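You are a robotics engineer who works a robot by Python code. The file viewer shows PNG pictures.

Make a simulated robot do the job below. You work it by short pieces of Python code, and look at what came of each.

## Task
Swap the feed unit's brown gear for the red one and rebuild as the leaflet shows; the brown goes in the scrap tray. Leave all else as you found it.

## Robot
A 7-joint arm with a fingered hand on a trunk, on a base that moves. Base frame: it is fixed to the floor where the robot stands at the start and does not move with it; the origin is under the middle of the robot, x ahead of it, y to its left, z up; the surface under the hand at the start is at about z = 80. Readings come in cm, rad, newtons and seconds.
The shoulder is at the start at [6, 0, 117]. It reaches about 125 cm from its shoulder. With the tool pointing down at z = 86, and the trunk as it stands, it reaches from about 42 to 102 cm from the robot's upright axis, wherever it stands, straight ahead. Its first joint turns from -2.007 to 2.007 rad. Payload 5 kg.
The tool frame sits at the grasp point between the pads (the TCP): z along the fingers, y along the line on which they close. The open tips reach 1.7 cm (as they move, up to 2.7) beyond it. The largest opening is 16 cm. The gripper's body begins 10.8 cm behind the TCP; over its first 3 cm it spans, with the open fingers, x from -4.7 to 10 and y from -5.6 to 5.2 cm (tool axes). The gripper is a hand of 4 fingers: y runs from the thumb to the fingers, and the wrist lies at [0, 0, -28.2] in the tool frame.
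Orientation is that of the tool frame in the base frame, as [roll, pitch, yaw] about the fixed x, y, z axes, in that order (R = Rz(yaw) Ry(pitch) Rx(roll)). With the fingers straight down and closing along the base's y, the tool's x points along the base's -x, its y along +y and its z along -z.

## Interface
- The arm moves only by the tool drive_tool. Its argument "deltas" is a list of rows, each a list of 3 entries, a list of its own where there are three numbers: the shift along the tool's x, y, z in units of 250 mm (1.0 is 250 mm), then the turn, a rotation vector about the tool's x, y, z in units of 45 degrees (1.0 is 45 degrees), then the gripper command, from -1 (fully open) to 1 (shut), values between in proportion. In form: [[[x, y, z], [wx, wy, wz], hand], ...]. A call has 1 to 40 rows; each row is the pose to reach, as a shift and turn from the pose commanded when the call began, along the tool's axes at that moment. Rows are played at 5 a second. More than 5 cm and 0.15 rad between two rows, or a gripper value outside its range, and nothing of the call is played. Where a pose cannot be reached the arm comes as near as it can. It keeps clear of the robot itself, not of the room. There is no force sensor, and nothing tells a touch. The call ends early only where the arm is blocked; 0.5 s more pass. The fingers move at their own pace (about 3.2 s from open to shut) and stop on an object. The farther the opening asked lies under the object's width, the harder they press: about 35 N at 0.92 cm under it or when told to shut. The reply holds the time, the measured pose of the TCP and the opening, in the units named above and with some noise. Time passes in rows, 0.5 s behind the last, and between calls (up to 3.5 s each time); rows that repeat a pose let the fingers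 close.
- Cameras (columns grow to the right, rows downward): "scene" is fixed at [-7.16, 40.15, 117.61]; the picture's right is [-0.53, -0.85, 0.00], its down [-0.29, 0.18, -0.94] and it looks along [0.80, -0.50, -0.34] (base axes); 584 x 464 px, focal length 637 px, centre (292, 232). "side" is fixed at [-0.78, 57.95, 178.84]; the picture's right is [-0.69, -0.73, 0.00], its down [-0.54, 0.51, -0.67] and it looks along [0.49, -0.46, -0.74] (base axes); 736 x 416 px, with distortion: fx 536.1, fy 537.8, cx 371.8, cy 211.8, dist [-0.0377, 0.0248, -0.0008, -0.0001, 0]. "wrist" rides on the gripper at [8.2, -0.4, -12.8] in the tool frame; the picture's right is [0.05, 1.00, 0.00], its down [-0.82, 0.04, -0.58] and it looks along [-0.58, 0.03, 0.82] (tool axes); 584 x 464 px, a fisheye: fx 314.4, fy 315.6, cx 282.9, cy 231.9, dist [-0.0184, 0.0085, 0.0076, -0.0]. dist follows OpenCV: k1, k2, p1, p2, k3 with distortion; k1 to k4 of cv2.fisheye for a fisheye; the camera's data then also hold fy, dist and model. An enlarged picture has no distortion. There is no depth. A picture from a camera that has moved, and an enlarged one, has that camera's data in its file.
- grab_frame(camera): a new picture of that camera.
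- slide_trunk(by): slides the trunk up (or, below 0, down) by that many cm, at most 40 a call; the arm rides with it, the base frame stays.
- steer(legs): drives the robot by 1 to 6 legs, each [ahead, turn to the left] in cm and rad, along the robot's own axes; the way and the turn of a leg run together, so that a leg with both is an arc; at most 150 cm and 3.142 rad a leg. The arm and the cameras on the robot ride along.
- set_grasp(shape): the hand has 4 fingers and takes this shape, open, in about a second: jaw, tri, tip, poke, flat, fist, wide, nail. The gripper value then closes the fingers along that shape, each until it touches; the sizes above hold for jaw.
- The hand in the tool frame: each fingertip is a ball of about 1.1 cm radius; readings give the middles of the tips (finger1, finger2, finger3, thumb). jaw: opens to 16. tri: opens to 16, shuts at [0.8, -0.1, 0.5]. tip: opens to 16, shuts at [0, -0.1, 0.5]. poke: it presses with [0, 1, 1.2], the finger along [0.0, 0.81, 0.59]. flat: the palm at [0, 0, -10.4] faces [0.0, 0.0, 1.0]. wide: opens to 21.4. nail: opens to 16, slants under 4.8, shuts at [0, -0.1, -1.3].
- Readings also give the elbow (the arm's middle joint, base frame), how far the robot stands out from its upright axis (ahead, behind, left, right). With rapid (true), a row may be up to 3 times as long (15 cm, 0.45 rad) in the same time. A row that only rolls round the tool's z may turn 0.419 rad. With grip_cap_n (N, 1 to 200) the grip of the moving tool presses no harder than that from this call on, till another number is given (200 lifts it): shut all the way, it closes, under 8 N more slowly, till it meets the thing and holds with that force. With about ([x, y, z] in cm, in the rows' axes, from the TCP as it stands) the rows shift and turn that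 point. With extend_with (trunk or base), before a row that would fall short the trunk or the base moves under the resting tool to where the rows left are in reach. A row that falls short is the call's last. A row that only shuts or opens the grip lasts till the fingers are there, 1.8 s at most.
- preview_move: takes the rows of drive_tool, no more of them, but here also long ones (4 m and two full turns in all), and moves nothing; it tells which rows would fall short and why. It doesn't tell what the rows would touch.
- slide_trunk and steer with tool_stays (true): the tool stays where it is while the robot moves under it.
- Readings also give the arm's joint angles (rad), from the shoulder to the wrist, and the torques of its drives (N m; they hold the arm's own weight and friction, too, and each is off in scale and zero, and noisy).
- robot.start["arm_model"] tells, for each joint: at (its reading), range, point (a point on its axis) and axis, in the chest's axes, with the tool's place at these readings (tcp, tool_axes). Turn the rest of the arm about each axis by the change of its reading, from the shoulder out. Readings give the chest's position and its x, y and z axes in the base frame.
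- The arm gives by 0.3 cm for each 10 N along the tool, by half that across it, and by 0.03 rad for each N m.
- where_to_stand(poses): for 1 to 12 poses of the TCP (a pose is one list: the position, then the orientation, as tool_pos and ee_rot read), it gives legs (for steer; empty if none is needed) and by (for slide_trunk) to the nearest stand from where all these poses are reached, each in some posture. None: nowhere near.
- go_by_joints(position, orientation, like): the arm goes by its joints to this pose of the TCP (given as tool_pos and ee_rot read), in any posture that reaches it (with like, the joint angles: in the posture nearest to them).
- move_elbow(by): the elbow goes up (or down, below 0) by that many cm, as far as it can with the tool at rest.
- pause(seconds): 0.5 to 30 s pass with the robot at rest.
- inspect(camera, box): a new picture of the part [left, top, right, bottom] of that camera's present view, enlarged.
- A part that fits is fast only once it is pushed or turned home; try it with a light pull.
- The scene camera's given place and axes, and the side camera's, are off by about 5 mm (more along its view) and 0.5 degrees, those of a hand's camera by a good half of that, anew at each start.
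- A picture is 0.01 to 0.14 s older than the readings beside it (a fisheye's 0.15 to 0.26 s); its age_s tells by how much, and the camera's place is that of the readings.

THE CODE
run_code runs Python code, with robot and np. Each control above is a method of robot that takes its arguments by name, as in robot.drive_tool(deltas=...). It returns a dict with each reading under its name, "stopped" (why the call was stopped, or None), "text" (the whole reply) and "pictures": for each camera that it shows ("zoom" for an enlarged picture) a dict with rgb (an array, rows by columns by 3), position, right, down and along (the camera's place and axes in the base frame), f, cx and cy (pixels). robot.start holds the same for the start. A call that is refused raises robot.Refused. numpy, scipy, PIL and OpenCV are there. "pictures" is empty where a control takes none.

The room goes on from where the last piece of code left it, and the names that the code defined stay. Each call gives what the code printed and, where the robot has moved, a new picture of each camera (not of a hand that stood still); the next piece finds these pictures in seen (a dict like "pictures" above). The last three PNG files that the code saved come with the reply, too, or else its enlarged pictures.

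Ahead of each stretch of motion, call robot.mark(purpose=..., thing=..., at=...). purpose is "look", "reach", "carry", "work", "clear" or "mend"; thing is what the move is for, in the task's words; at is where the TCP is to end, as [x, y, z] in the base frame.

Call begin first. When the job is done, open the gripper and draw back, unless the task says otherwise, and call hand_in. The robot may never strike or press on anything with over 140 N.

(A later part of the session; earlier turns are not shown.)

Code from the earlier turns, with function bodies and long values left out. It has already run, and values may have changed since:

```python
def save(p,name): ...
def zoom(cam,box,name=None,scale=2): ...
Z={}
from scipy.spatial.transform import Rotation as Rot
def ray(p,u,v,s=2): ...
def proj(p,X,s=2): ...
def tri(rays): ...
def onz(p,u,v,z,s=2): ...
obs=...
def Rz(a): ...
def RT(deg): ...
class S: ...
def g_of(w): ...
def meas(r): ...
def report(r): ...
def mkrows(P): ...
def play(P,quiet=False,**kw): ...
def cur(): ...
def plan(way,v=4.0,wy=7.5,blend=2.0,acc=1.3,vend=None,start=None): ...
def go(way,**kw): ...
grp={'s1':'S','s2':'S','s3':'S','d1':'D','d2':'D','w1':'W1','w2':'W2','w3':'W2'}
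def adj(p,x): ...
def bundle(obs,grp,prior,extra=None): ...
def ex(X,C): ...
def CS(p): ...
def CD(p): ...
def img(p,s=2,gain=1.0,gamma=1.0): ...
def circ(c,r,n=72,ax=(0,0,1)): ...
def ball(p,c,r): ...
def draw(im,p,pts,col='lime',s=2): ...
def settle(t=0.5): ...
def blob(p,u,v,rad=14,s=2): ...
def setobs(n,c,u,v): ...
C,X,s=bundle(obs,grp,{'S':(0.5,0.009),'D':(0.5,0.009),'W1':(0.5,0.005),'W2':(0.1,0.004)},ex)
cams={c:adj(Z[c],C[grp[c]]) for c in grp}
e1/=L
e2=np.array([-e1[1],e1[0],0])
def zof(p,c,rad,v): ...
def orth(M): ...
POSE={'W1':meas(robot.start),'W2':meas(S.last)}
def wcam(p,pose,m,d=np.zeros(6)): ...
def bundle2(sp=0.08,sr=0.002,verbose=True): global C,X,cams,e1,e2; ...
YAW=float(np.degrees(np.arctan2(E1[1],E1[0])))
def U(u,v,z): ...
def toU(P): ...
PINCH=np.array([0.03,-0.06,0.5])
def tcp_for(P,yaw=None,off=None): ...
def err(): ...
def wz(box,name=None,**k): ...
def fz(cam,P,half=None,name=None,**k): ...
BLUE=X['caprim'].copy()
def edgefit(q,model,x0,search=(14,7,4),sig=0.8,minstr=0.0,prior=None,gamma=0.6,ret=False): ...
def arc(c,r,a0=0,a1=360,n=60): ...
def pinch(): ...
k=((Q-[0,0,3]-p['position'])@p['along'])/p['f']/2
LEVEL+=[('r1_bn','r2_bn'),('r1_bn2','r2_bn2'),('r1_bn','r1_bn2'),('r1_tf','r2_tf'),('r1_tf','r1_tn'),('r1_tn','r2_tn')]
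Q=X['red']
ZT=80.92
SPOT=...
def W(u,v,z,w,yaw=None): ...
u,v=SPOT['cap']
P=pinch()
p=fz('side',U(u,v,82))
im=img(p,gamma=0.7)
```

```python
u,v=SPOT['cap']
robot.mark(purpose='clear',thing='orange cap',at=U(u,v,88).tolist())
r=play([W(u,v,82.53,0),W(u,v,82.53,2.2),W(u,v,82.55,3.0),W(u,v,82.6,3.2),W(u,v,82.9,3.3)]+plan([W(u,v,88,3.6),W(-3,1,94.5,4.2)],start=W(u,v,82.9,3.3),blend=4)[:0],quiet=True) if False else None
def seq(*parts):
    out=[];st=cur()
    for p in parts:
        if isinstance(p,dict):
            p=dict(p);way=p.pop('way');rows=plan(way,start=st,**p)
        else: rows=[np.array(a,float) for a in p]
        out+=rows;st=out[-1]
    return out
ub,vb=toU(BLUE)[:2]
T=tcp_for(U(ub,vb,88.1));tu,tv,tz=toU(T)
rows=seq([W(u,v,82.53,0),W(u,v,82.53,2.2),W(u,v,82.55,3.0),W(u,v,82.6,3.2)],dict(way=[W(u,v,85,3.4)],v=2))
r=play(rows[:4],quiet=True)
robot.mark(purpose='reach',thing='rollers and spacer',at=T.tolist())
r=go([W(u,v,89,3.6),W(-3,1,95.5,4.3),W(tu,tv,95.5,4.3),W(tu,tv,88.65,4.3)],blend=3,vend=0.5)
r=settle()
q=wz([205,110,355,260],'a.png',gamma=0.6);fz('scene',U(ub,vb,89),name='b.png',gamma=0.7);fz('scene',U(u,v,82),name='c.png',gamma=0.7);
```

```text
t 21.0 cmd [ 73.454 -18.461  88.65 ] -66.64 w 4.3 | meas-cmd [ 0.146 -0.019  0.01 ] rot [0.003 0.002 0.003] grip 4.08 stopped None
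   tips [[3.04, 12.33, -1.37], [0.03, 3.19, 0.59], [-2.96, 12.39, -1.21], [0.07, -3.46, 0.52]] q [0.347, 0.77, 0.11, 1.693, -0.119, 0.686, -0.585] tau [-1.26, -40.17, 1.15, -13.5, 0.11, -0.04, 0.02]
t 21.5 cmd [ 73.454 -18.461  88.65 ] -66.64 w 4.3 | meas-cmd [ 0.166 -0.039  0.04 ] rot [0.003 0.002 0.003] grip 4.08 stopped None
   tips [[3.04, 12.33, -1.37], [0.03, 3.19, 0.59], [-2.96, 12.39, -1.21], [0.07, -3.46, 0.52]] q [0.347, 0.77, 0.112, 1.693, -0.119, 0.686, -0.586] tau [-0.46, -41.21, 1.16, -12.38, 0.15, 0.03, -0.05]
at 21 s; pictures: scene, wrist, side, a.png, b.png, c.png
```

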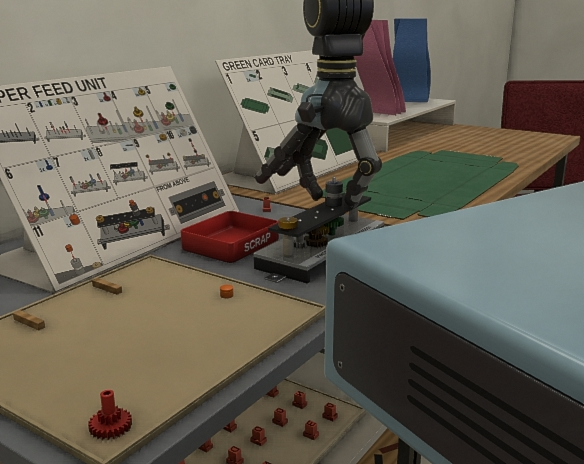

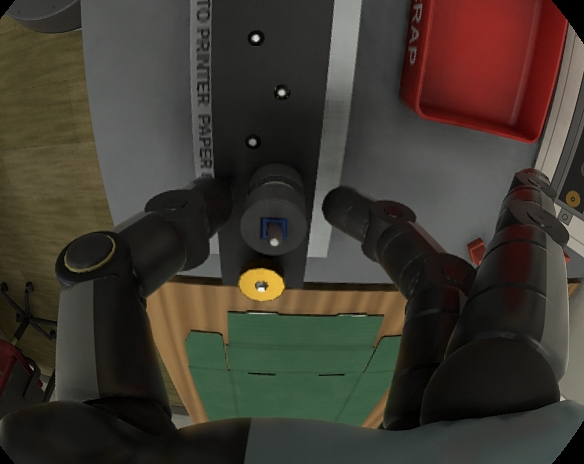

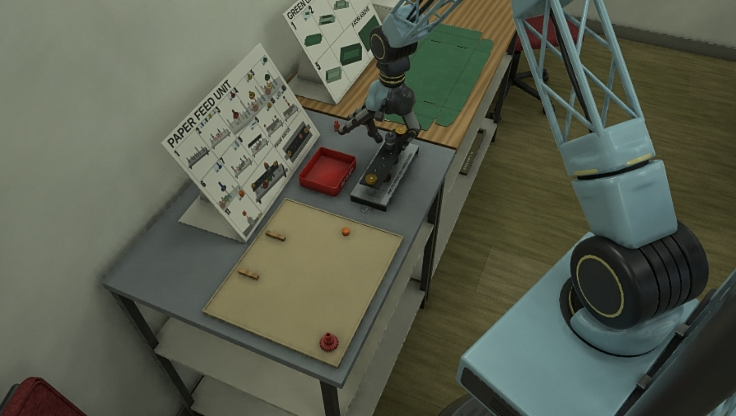

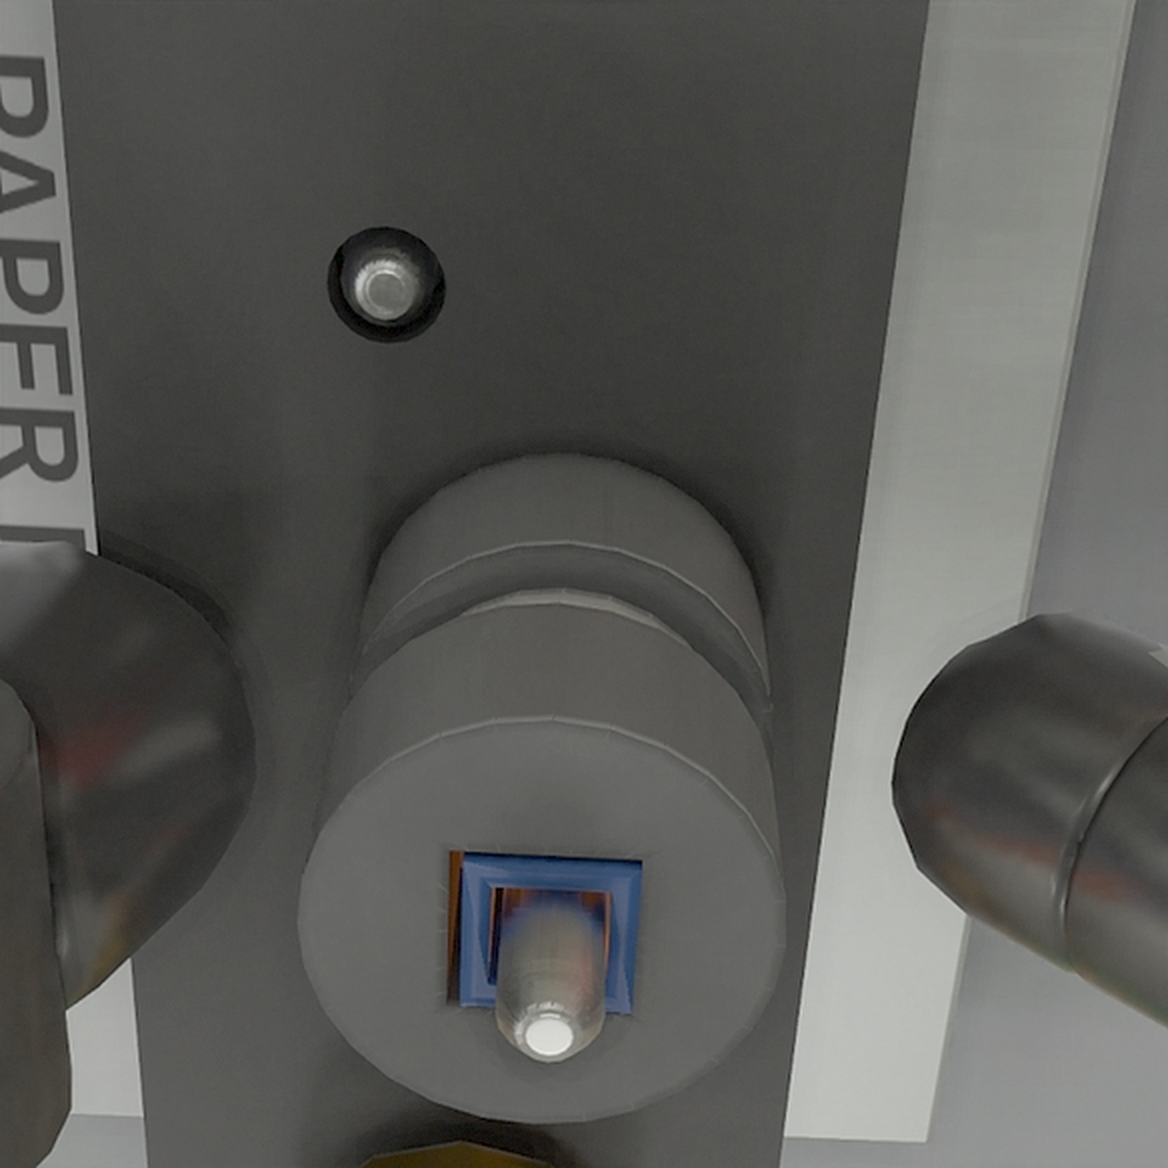

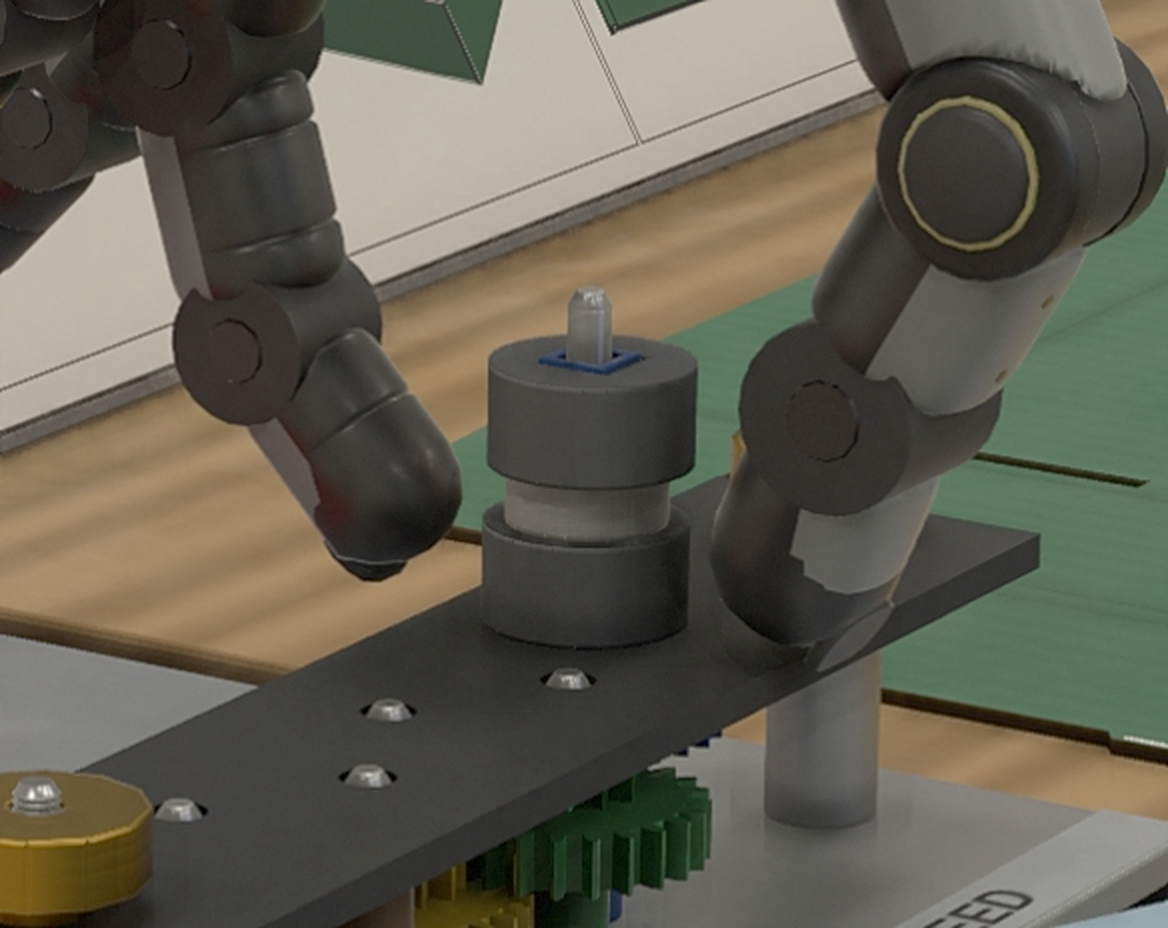

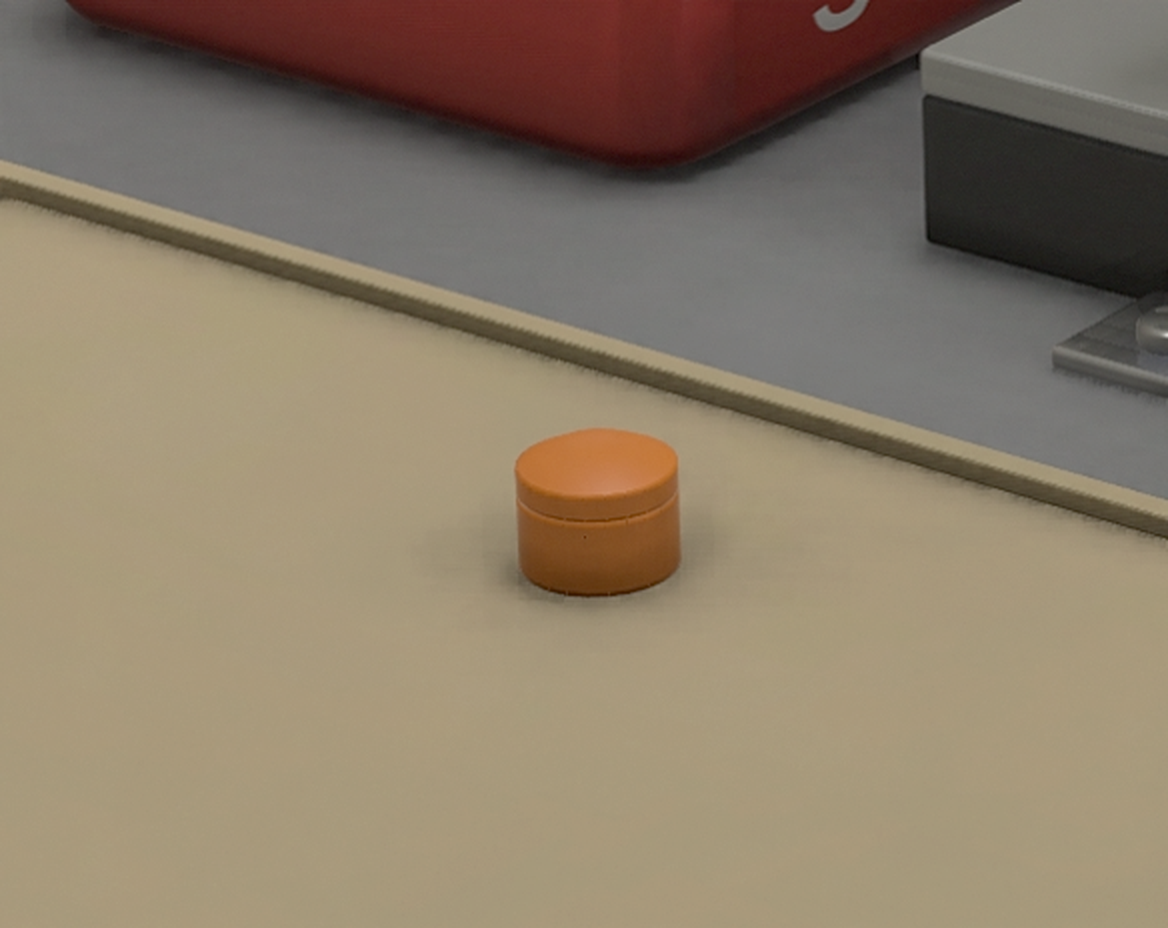

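```python
Z['w4']=q;grp['w4']='W3';POSE['W3']=meas(S.last)
Z['s4']=robot.inspect(camera='scene',box=[285,157,382,234])['pictures']['zoom'];grp['s4']='S';save(Z['s4'],'x.png');img(Z['s4']).save('b.png')
Z['w5']=wz([195,10,335,150],'a.png',gamma=0.7);grp['w5']='W3'
Z['w6']=wz([200,220,340,330],'c.png',gamma=0.7);grp['w6']='W3'
import os;os.remove('x.png')
print([proj(Z['w5'],X[n]) for n in('brown','yellow','green')],proj(Z['w6'],X['nutR']))
```

```text
[array([530.009, 336.292]), array([709.948, 781.795]), array([ 531.977, 1121.474])] [516.674 681.906]
at 21 s; pictures: b.png, a.png, c.png
```

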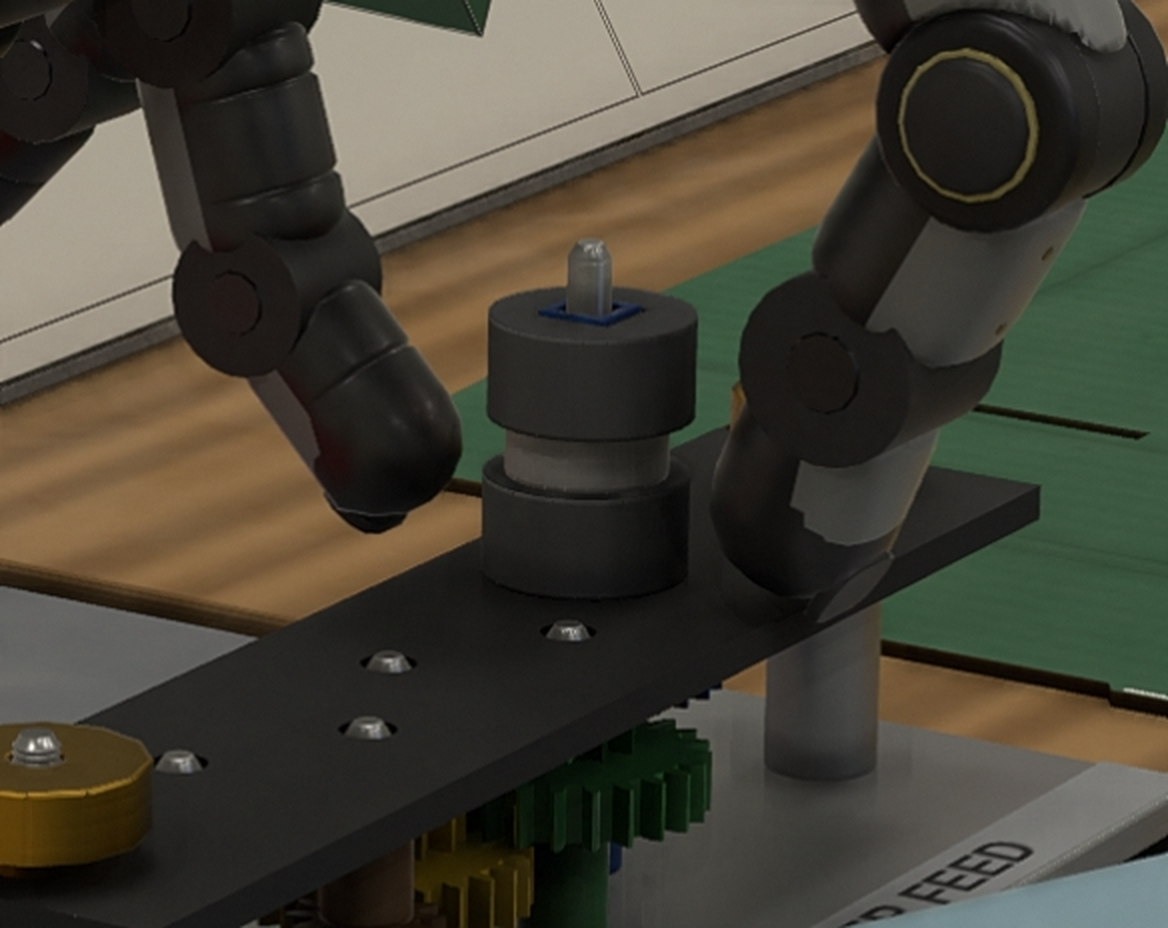

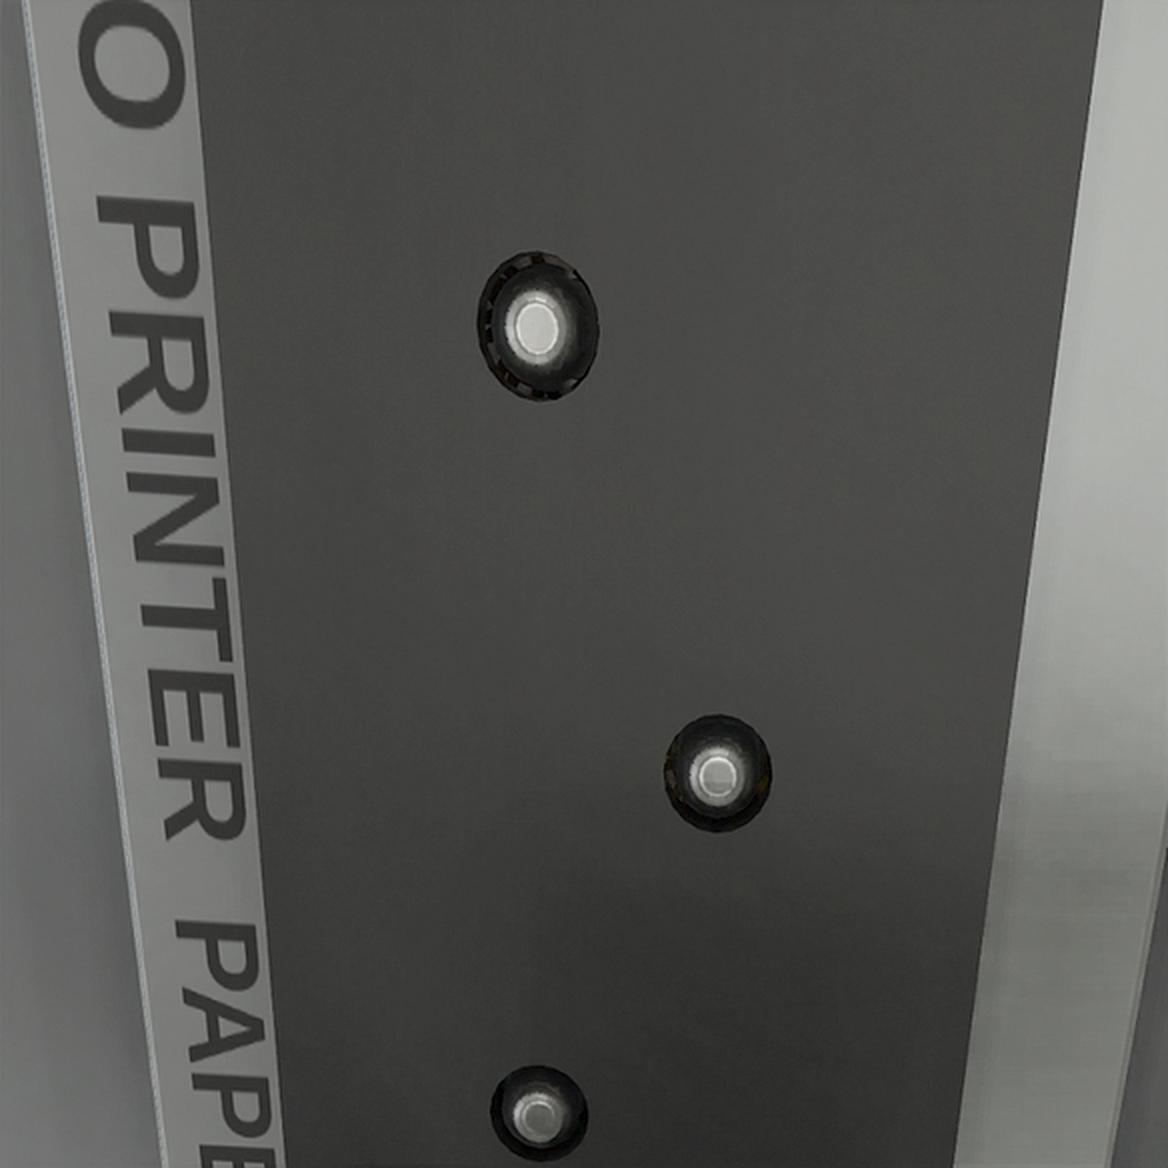

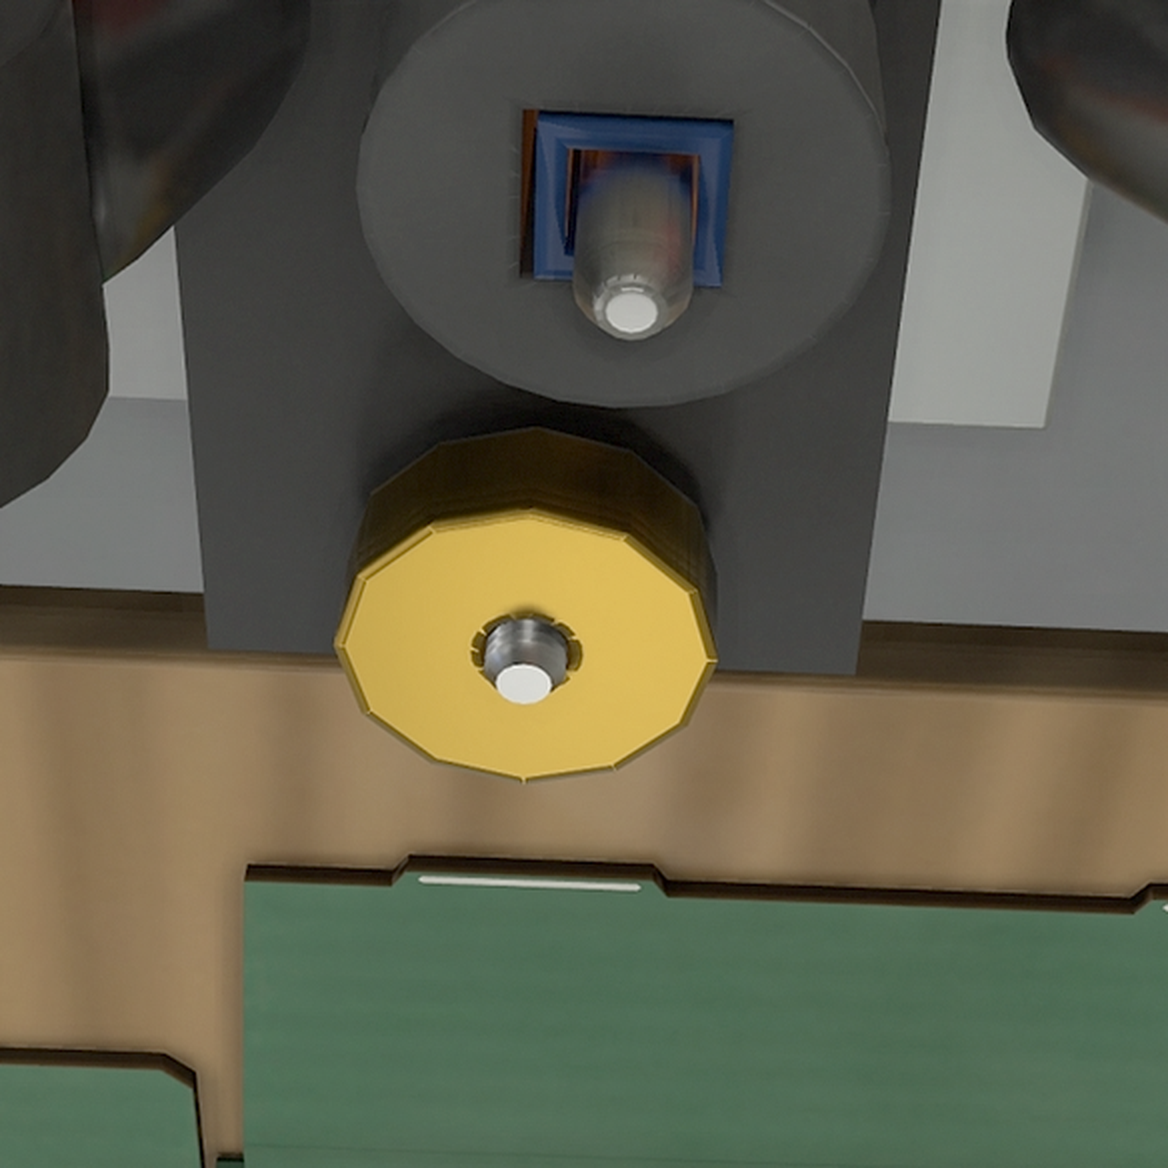

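```python
for n,c,u,v in[('brown','w5',536,329),('yellow','w5',718,776),('green','w5',538,1116),('green','w4',383,289),('nutR','w6',523,684),('pRn','w6',208,648),('pRf','w6',856,674),('bRf','w6',1045,427),('bluetop','w6',631,311),('bluetop','w4',548,1036),('bluetop','s4',590,243)]: setobs(n,c,u,v)
bundle2()
d=C['W3'];tp,R=POSE['W3'];R=Rot.from_rotvec(d[3:]).as_matrix()@R
print('true pinch',toU(tp+d[:3]+R@PINCH),'true tcp - cmd',tp+d[:3]-S.p, 'blue',toU(X['bluetop']))
for n in('nutL','white','brown','yellow','green','bluetop','nutR','pLn','pLf','pRn','pRf'):print(n,toU(X[n]))
```

```text
cost 21.26632065317074 L 19.466024567615708 -66.66938889054556
S [ 0.278 -0.034 -0.349] [ 0.114 -0.361 -0.206]
D [-0.311 -0.042  0.033] [ 0.301 -0.119  0.029]
M [-0.643  0.161  0.324] [0.03  0.107 0.003]
W1 [ 0.044 -0.019  0.05 ] [0.007 0.011 0.062]
W2 [-0.023  0.055 -0.023] [ 0.004  0.036 -0.056]
W3 [-0.016 -0.026 -0.014] [-0.005 -0.023 -0.001]
nutL [67.345 -5.952 88.475] [0. 0.] maxres 1.5
white [69.494 -9.377 86.985] [3.995 0.617] maxres 1.0
brown [ 69.332 -12.123  86.987] [ 6.453 -0.62 ] maxres 0.7
yellow [ 71.441 -13.882  86.99 ] [8.904 0.62 ] maxres 0.7
green [ 71.269 -16.629  86.98 ] [11.358 -0.625] maxres 1.1
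nutR [ 75.054 -23.826  88.473] [19.466 -0.   ] maxres 2.0
pLn [64.409 -5.696 86.885] [-1.397 -2.594] maxres 0.8
pLf [69.163 -3.639 86.884] [-1.404  2.585] maxres 1.1
pRn [ 73.223 -26.114  86.884] [20.842 -2.587] maxres 1.3
pRf [ 77.993 -24.061  86.882] [20.846  2.605] maxres 1.1
bLn [62.095 -5.811 82.645] [-2.208 -4.765] maxres 1.0
bLf [70.83  -2.037 82.646] [-2.215  4.75 ] maxres 0.5
bRn [ 71.686 -27.839  82.648] [21.817 -4.682] maxres 0.8
bRf [ 80.267 -23.965  82.648] [21.658  4.732] maxres 1.8
red [43.822 28.002 84.453] [-40.493  -8.153] maxres 0.3
f2 [ 76.565 -17.301  97.027] [14.073  3.971] maxres 2.1
th [ 69.951 -20.218  97.08 ] [14.131 -3.257] maxres 2.3
caprim [ 73.4   -18.43   91.727] [13.856  0.618] maxres 1.2
r1_bn [71.343 18.602 80.982] [-20.963  13.395] maxres 0.6
r1_bn2 [71.715 17.773 80.98 ] [-20.054  13.408] maxres 0.3
r1_tf [75.871 20.56  81.885] [-20.968  18.329] maxres 1.1
r1_tn [71.355 18.597 81.888] [-20.953  13.404] maxres 1.2
r2_bn [66.582 29.642 80.983] [-32.986  13.396] maxres 0.6
r2_bn2 [66.962 28.799 80.978] [-32.061  13.412] maxres 1.2
r2_tf [71.089 31.607 81.884] [-33.005  18.313] maxres 0.7
r2_tn [66.546 29.638 81.888] [-32.997  13.361] maxres 0.3
leafc [78.299 24.424 81.327] [-23.554  22.088] maxres 0.0
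bluetop [ 73.405 -18.43   91.429] [13.858  0.622] maxres 0.5
true pinch [13.989  0.733 88.176] true tcp - cmd [ 0.15  -0.065  0.026] blue [13.854  0.648 91.429]
nutL [-0.004  0.032 88.475]
white [ 3.991  0.647 86.985]
brown [ 6.449 -0.591 86.987]
yellow [ 8.9    0.648 86.99 ]
green [11.354 -0.598 86.98 ]
bluetop [13.854  0.648 91.429]
nutR [19.462  0.023 88.473]
pLn [-1.403 -2.562 86.885]
pLf [-1.407  2.617 86.884]
pRn [20.836 -2.564 86.884]
pRf [20.842  2.628 86.882]
at 21 s; pictures: none, as the robot has not moved
```

```python
O=X['nutL'].copy();O[2]=0;E1=e1.copy();E2=e2.copy();YAW=float(np.degrees(np.arctan2(E1[1],E1[0])))
PIN={n:toU(X[m]) for n,m in dict(nutL='nutL',white='white',brown='brown',yellow='yellow',green='green',blue='bluetop',nutR='nutR').items()};print(PIN,YAW)
ZT=80.96;ZP=86.885;ZB=82.646
BLUE=X['bluetop'].copy()
c=S.p-0.135*E1-0.085*E2
r=play([[*c,YAW,3.6],[*c,YAW,2.8],[*c,YAW,1.8],[*c,YAW,1.8]],grip_cap_n=12)
r=settle()
q=wz([205,110,355,260],gamma=0.6);im=img(q,gamma=0.6)
for z,rr in((ZP+0.03,1.4),(88.29,1.4),(89.09,1.4),(90.45,1.4),(91.43,0.15)):draw(im,q,arc(U(*PIN['blue'][:2],z),rr))
im.save('a.png');fz('scene',U(ub,vb,89),name='b.png',gamma=0.7);print(toU(pinch()))
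```

```text
{'nutL': array([ 0.   ,  0.   , 88.475]), 'white': array([ 3.995,  0.617, 86.985]), 'brown': array([ 6.453, -0.62 , 86.987]), 'yellow': array([ 8.904,  0.62 , 86.99 ]), 'green': array([11.358, -0.625, 86.98 ]), 'blue': array([13.858,  0.622, 91.429]), 'nutR': array([19.466, -0.   , 88.473])} -66.66938889054556
t 23.1 cmd [ 73.322 -18.37   88.65 ] -66.67 w 1.8 | meas-cmd [0.128 0.05  0.04 ] rot [0.003 0.002 0.003] grip 2.63 stopped None
   tips [[3.02, 10.32, 0.07], [0.02, 2.28, 0.43], [-3.01, 10.29, 0.15], [-0.07, -2.41, 0.39]] q [0.346, 0.766, 0.11, 1.7, -0.119, 0.682, -0.583] tau [-0.78, -41.62, 1.41, -13.27, 0.13, 0.09, -0.12]
t 23.6 cmd [ 73.322 -18.37   88.65 ] -66.67 w 1.8 | meas-cmd [0.128 0.05  0.04 ] rot [0.003 0.002 0.003] grip 2.63 stopped None
   tips [[2.97, 9.9, 0.38], [0.02, 2.28, 0.43], [-2.99, 9.84, 0.24], [-0.07, -2.41, 0.39]] q [0.346, 0.766, 0.11, 1.7, -0.119, 0.682, -0.583] tau [-0.61, -39.74, 1.81, -12.47, 0.26, 0.2, -0.02]
[13.743  0.647 88.19 ]
at 24 s; pictures: scene, wrist, side, a.png, b.png
```

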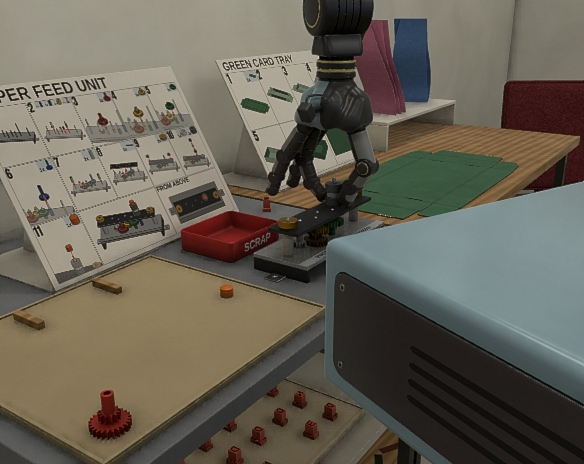

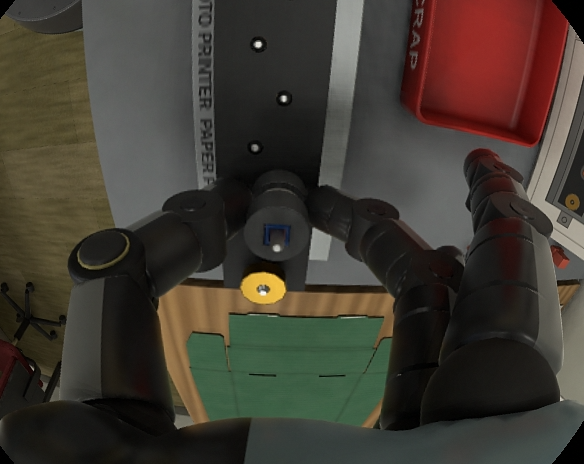

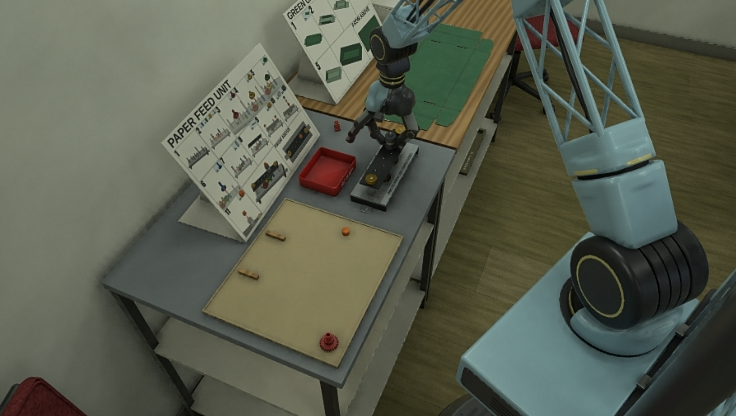

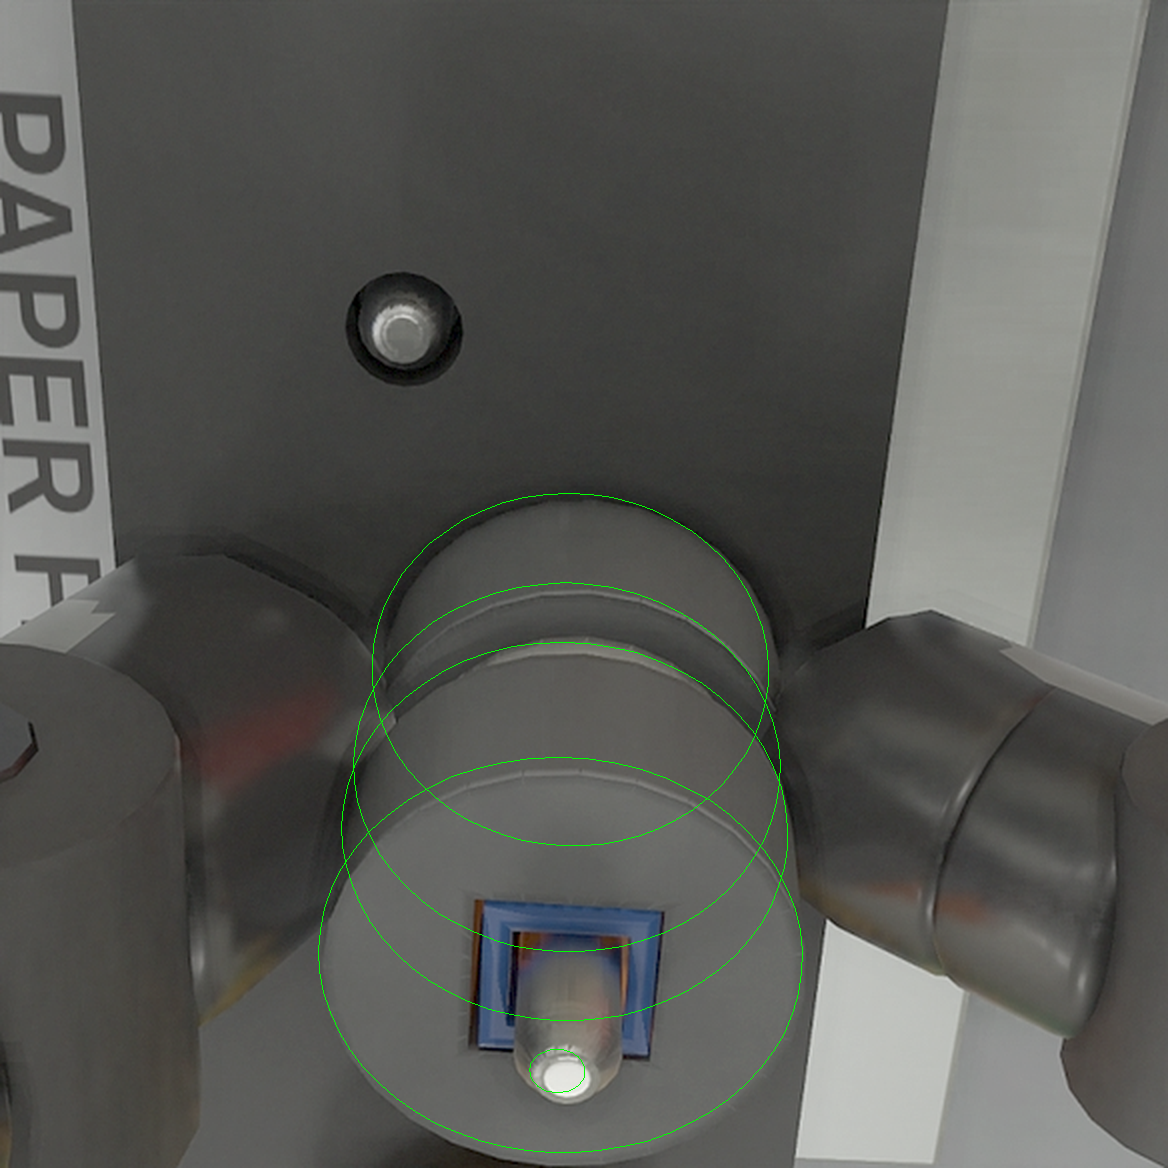

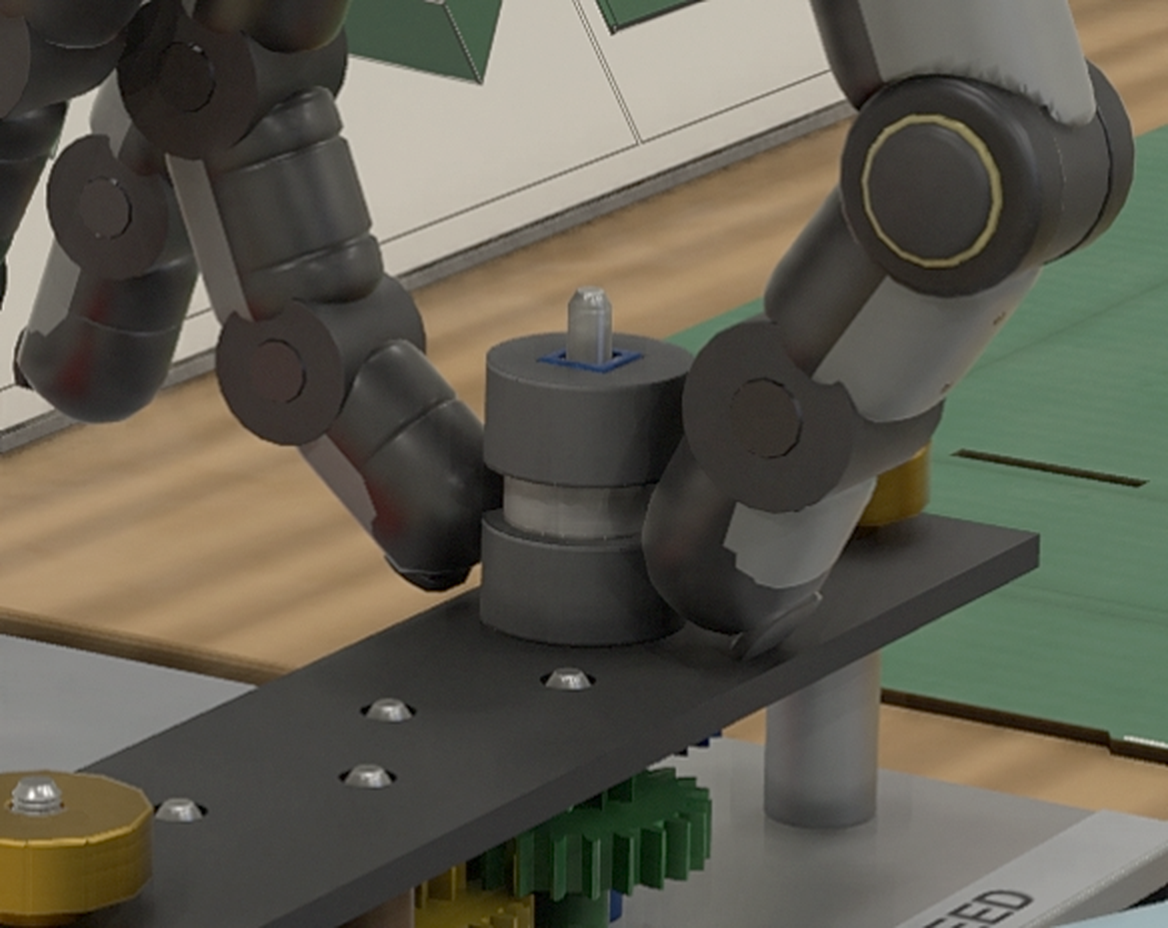

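```python
STACKGRIP=cur().copy();stackq0=q
c=S.p.copy()
robot.mark(purpose='carry',thing='rollers and spacer',at=U(*SPOT['stack'],82.7).tolist())
r=go([[c[0],c[1],c[2]+5.6,YAW,1.8]],v=0.7,acc=0.25)
q=wz([205,110,355,260],'a.png',gamma=0.6);fz('scene',U(ub,vb,92.5),name='b.png',gamma=0.7);
```

```text
t 26.1 cmd [ 73.322 -18.37   94.25 ] -66.67 w 1.8 | meas-cmd [-0.032  0.08  -0.04 ] rot [0.003 0.002 0.003] grip 2.61 stopped None
   tips [[3.04, 9.7, 0.51], [0.02, 2.28, 0.43], [-2.95, 9.72, 0.4], [-0.07, -2.41, 0.39]] q [0.354, 0.691, 0.12, 1.695, -0.108, 0.763, -0.592] tau [-0.8, -40.34, 1.51, -11.18, 0.42, 0.04, -0.07]
at 26 s; pictures: scene, wrist, side, a.png, b.png
```

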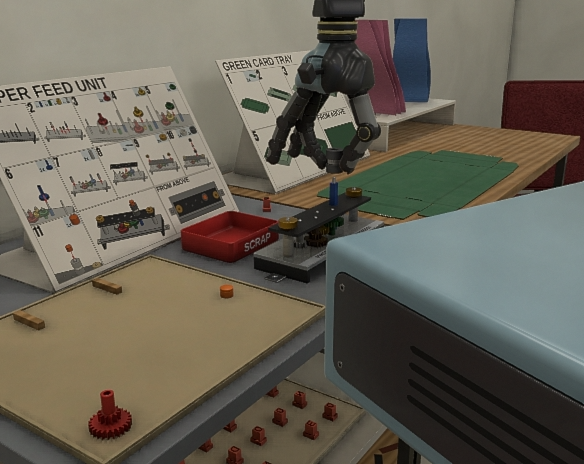

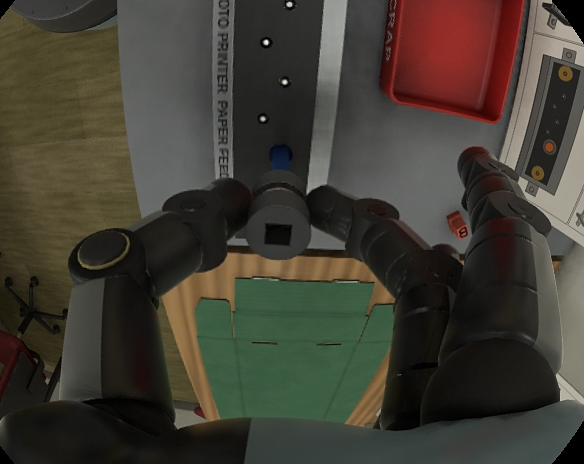

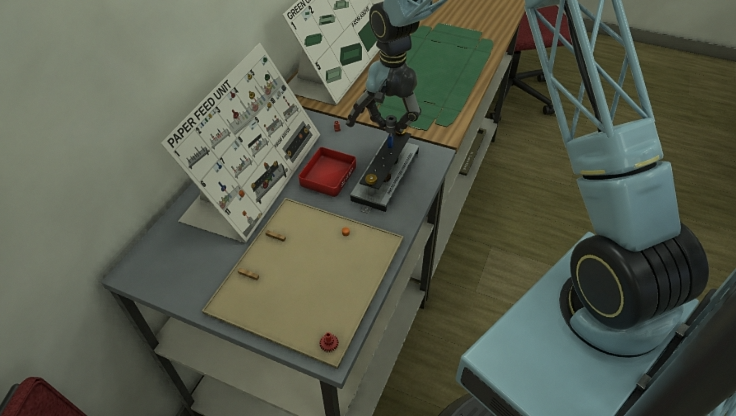

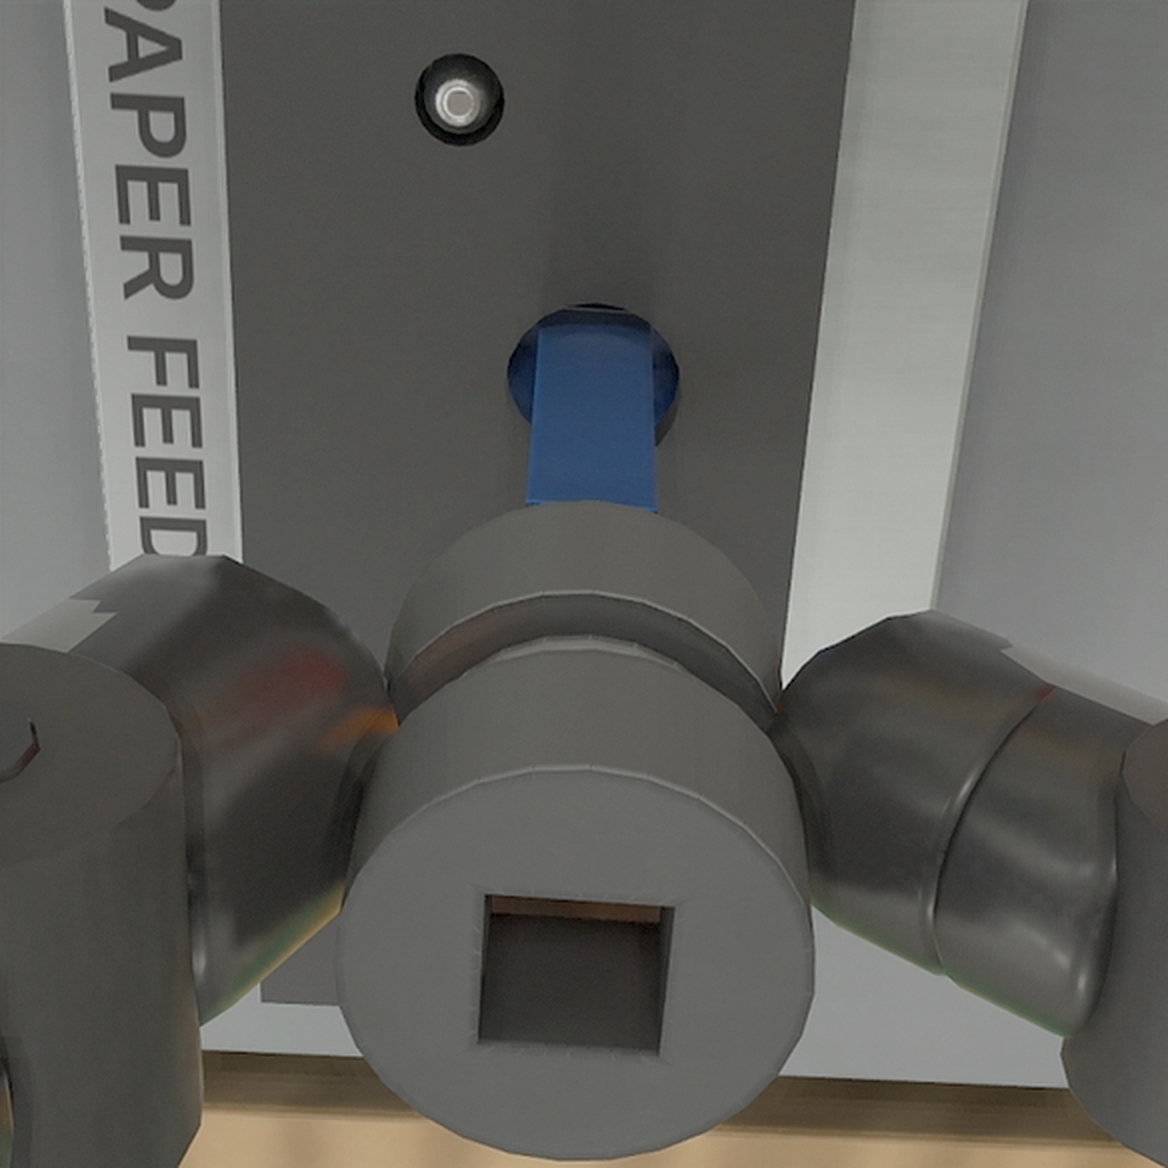

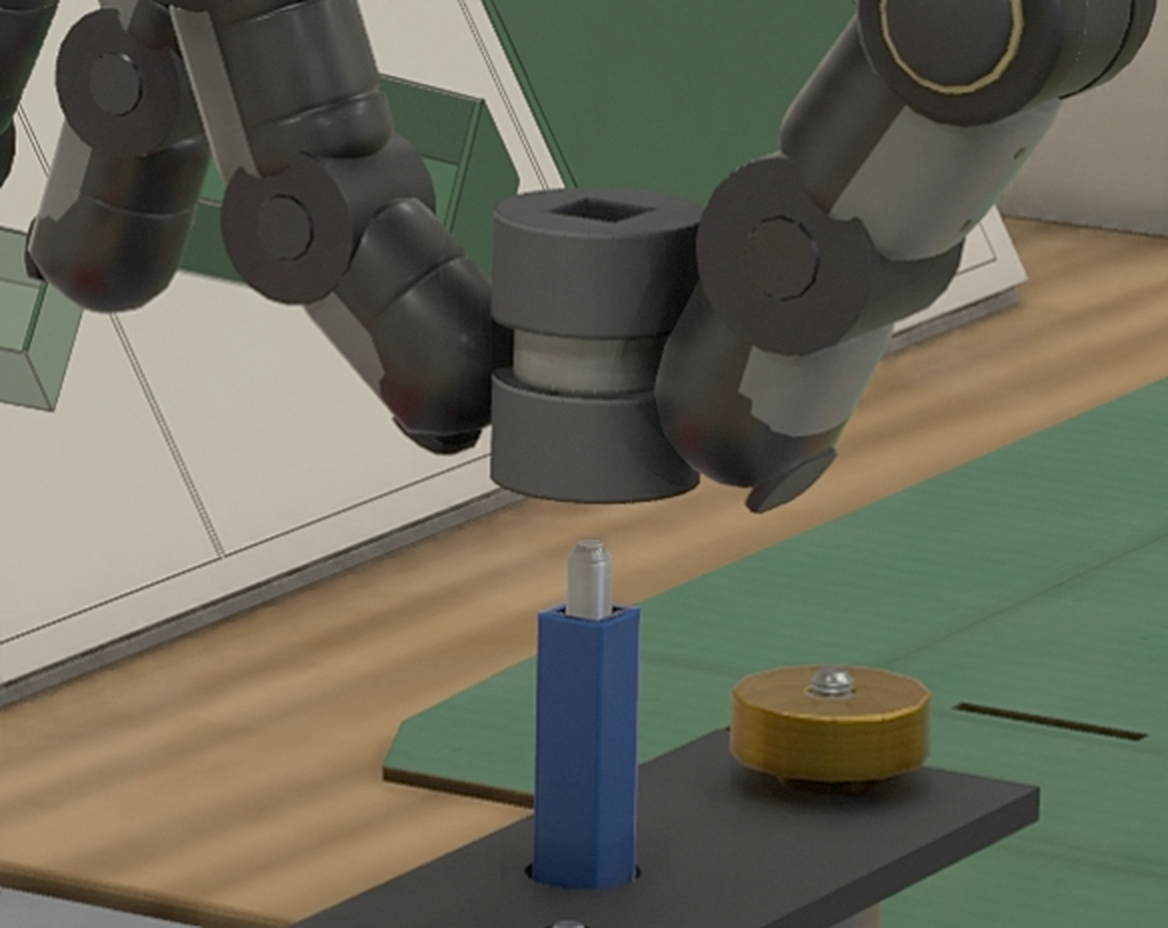

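```python
def intool(p,u,v,x):
    tp,R=meas(S.last);o,d=ray(p,u,v);o=R.T@(o-tp);d=R.T@d;return o+d*(x-o[0])/d[0]
p=fz('scene',U(ub,vb,92.5))
print('f2 hub',intool(p,287,228,1.1),intool(p,220,228,1.1),'f2 mid',intool(p,185,-65,1.2),'th hub',intool(p,784,258,1.28),intool(p,869,258,1.28),'th ring',intool(p,952,15,1.6),'f1',intool(p,116,84,4.1))
u,v=SPOT['stack']
r=go([W(-3,-3,94,1.8),W(u,v,88,1.8),W(u,v,82.72,1.8)],blend=4,v=3,acc=0.6,vend=0.3)
q=wz([205,110,355,260],'a.png',gamma=0.6);p=fz('scene',U(u,v,83));im=img(p,gamma=0.7)
P=pinch()+0.15*E1;draw(im,p,circ([P[0],P[1],ZT],1.4));im.save('b.png')
```

```text
f2 hub [ 1.1    4.046 -1.243] [ 1.1    5.109 -1.118] f2 mid [ 1.2    5.606 -5.004] th hub [ 1.28  -3.573 -1.782] [ 1.28  -4.793 -1.928] th ring [ 1.6   -6.021 -5.183] f1 [ 4.1    4.754 -3.585]
t 30.2 cmd [57.225  3.623 82.72 ] -66.67 w 1.8 | meas-cmd [ 0.055 -0.003  0.01 ] rot [0.003 0.002 0.003] grip 2.61 stopped None
   tips [[3.04, 9.7, 0.51], [0.02, 2.28, 0.43], [-2.95, 9.72, 0.4], [-0.07, -2.41, 0.39]] q [-0.01, 0.661, 0.068, 2.189, -0.136, 0.297, -0.215] tau [-0.47, -32.98, -0.02, -6.94, 0.18, 0.0, -0.07]
at 30 s; pictures: scene, wrist, side, a.png, b.png
```

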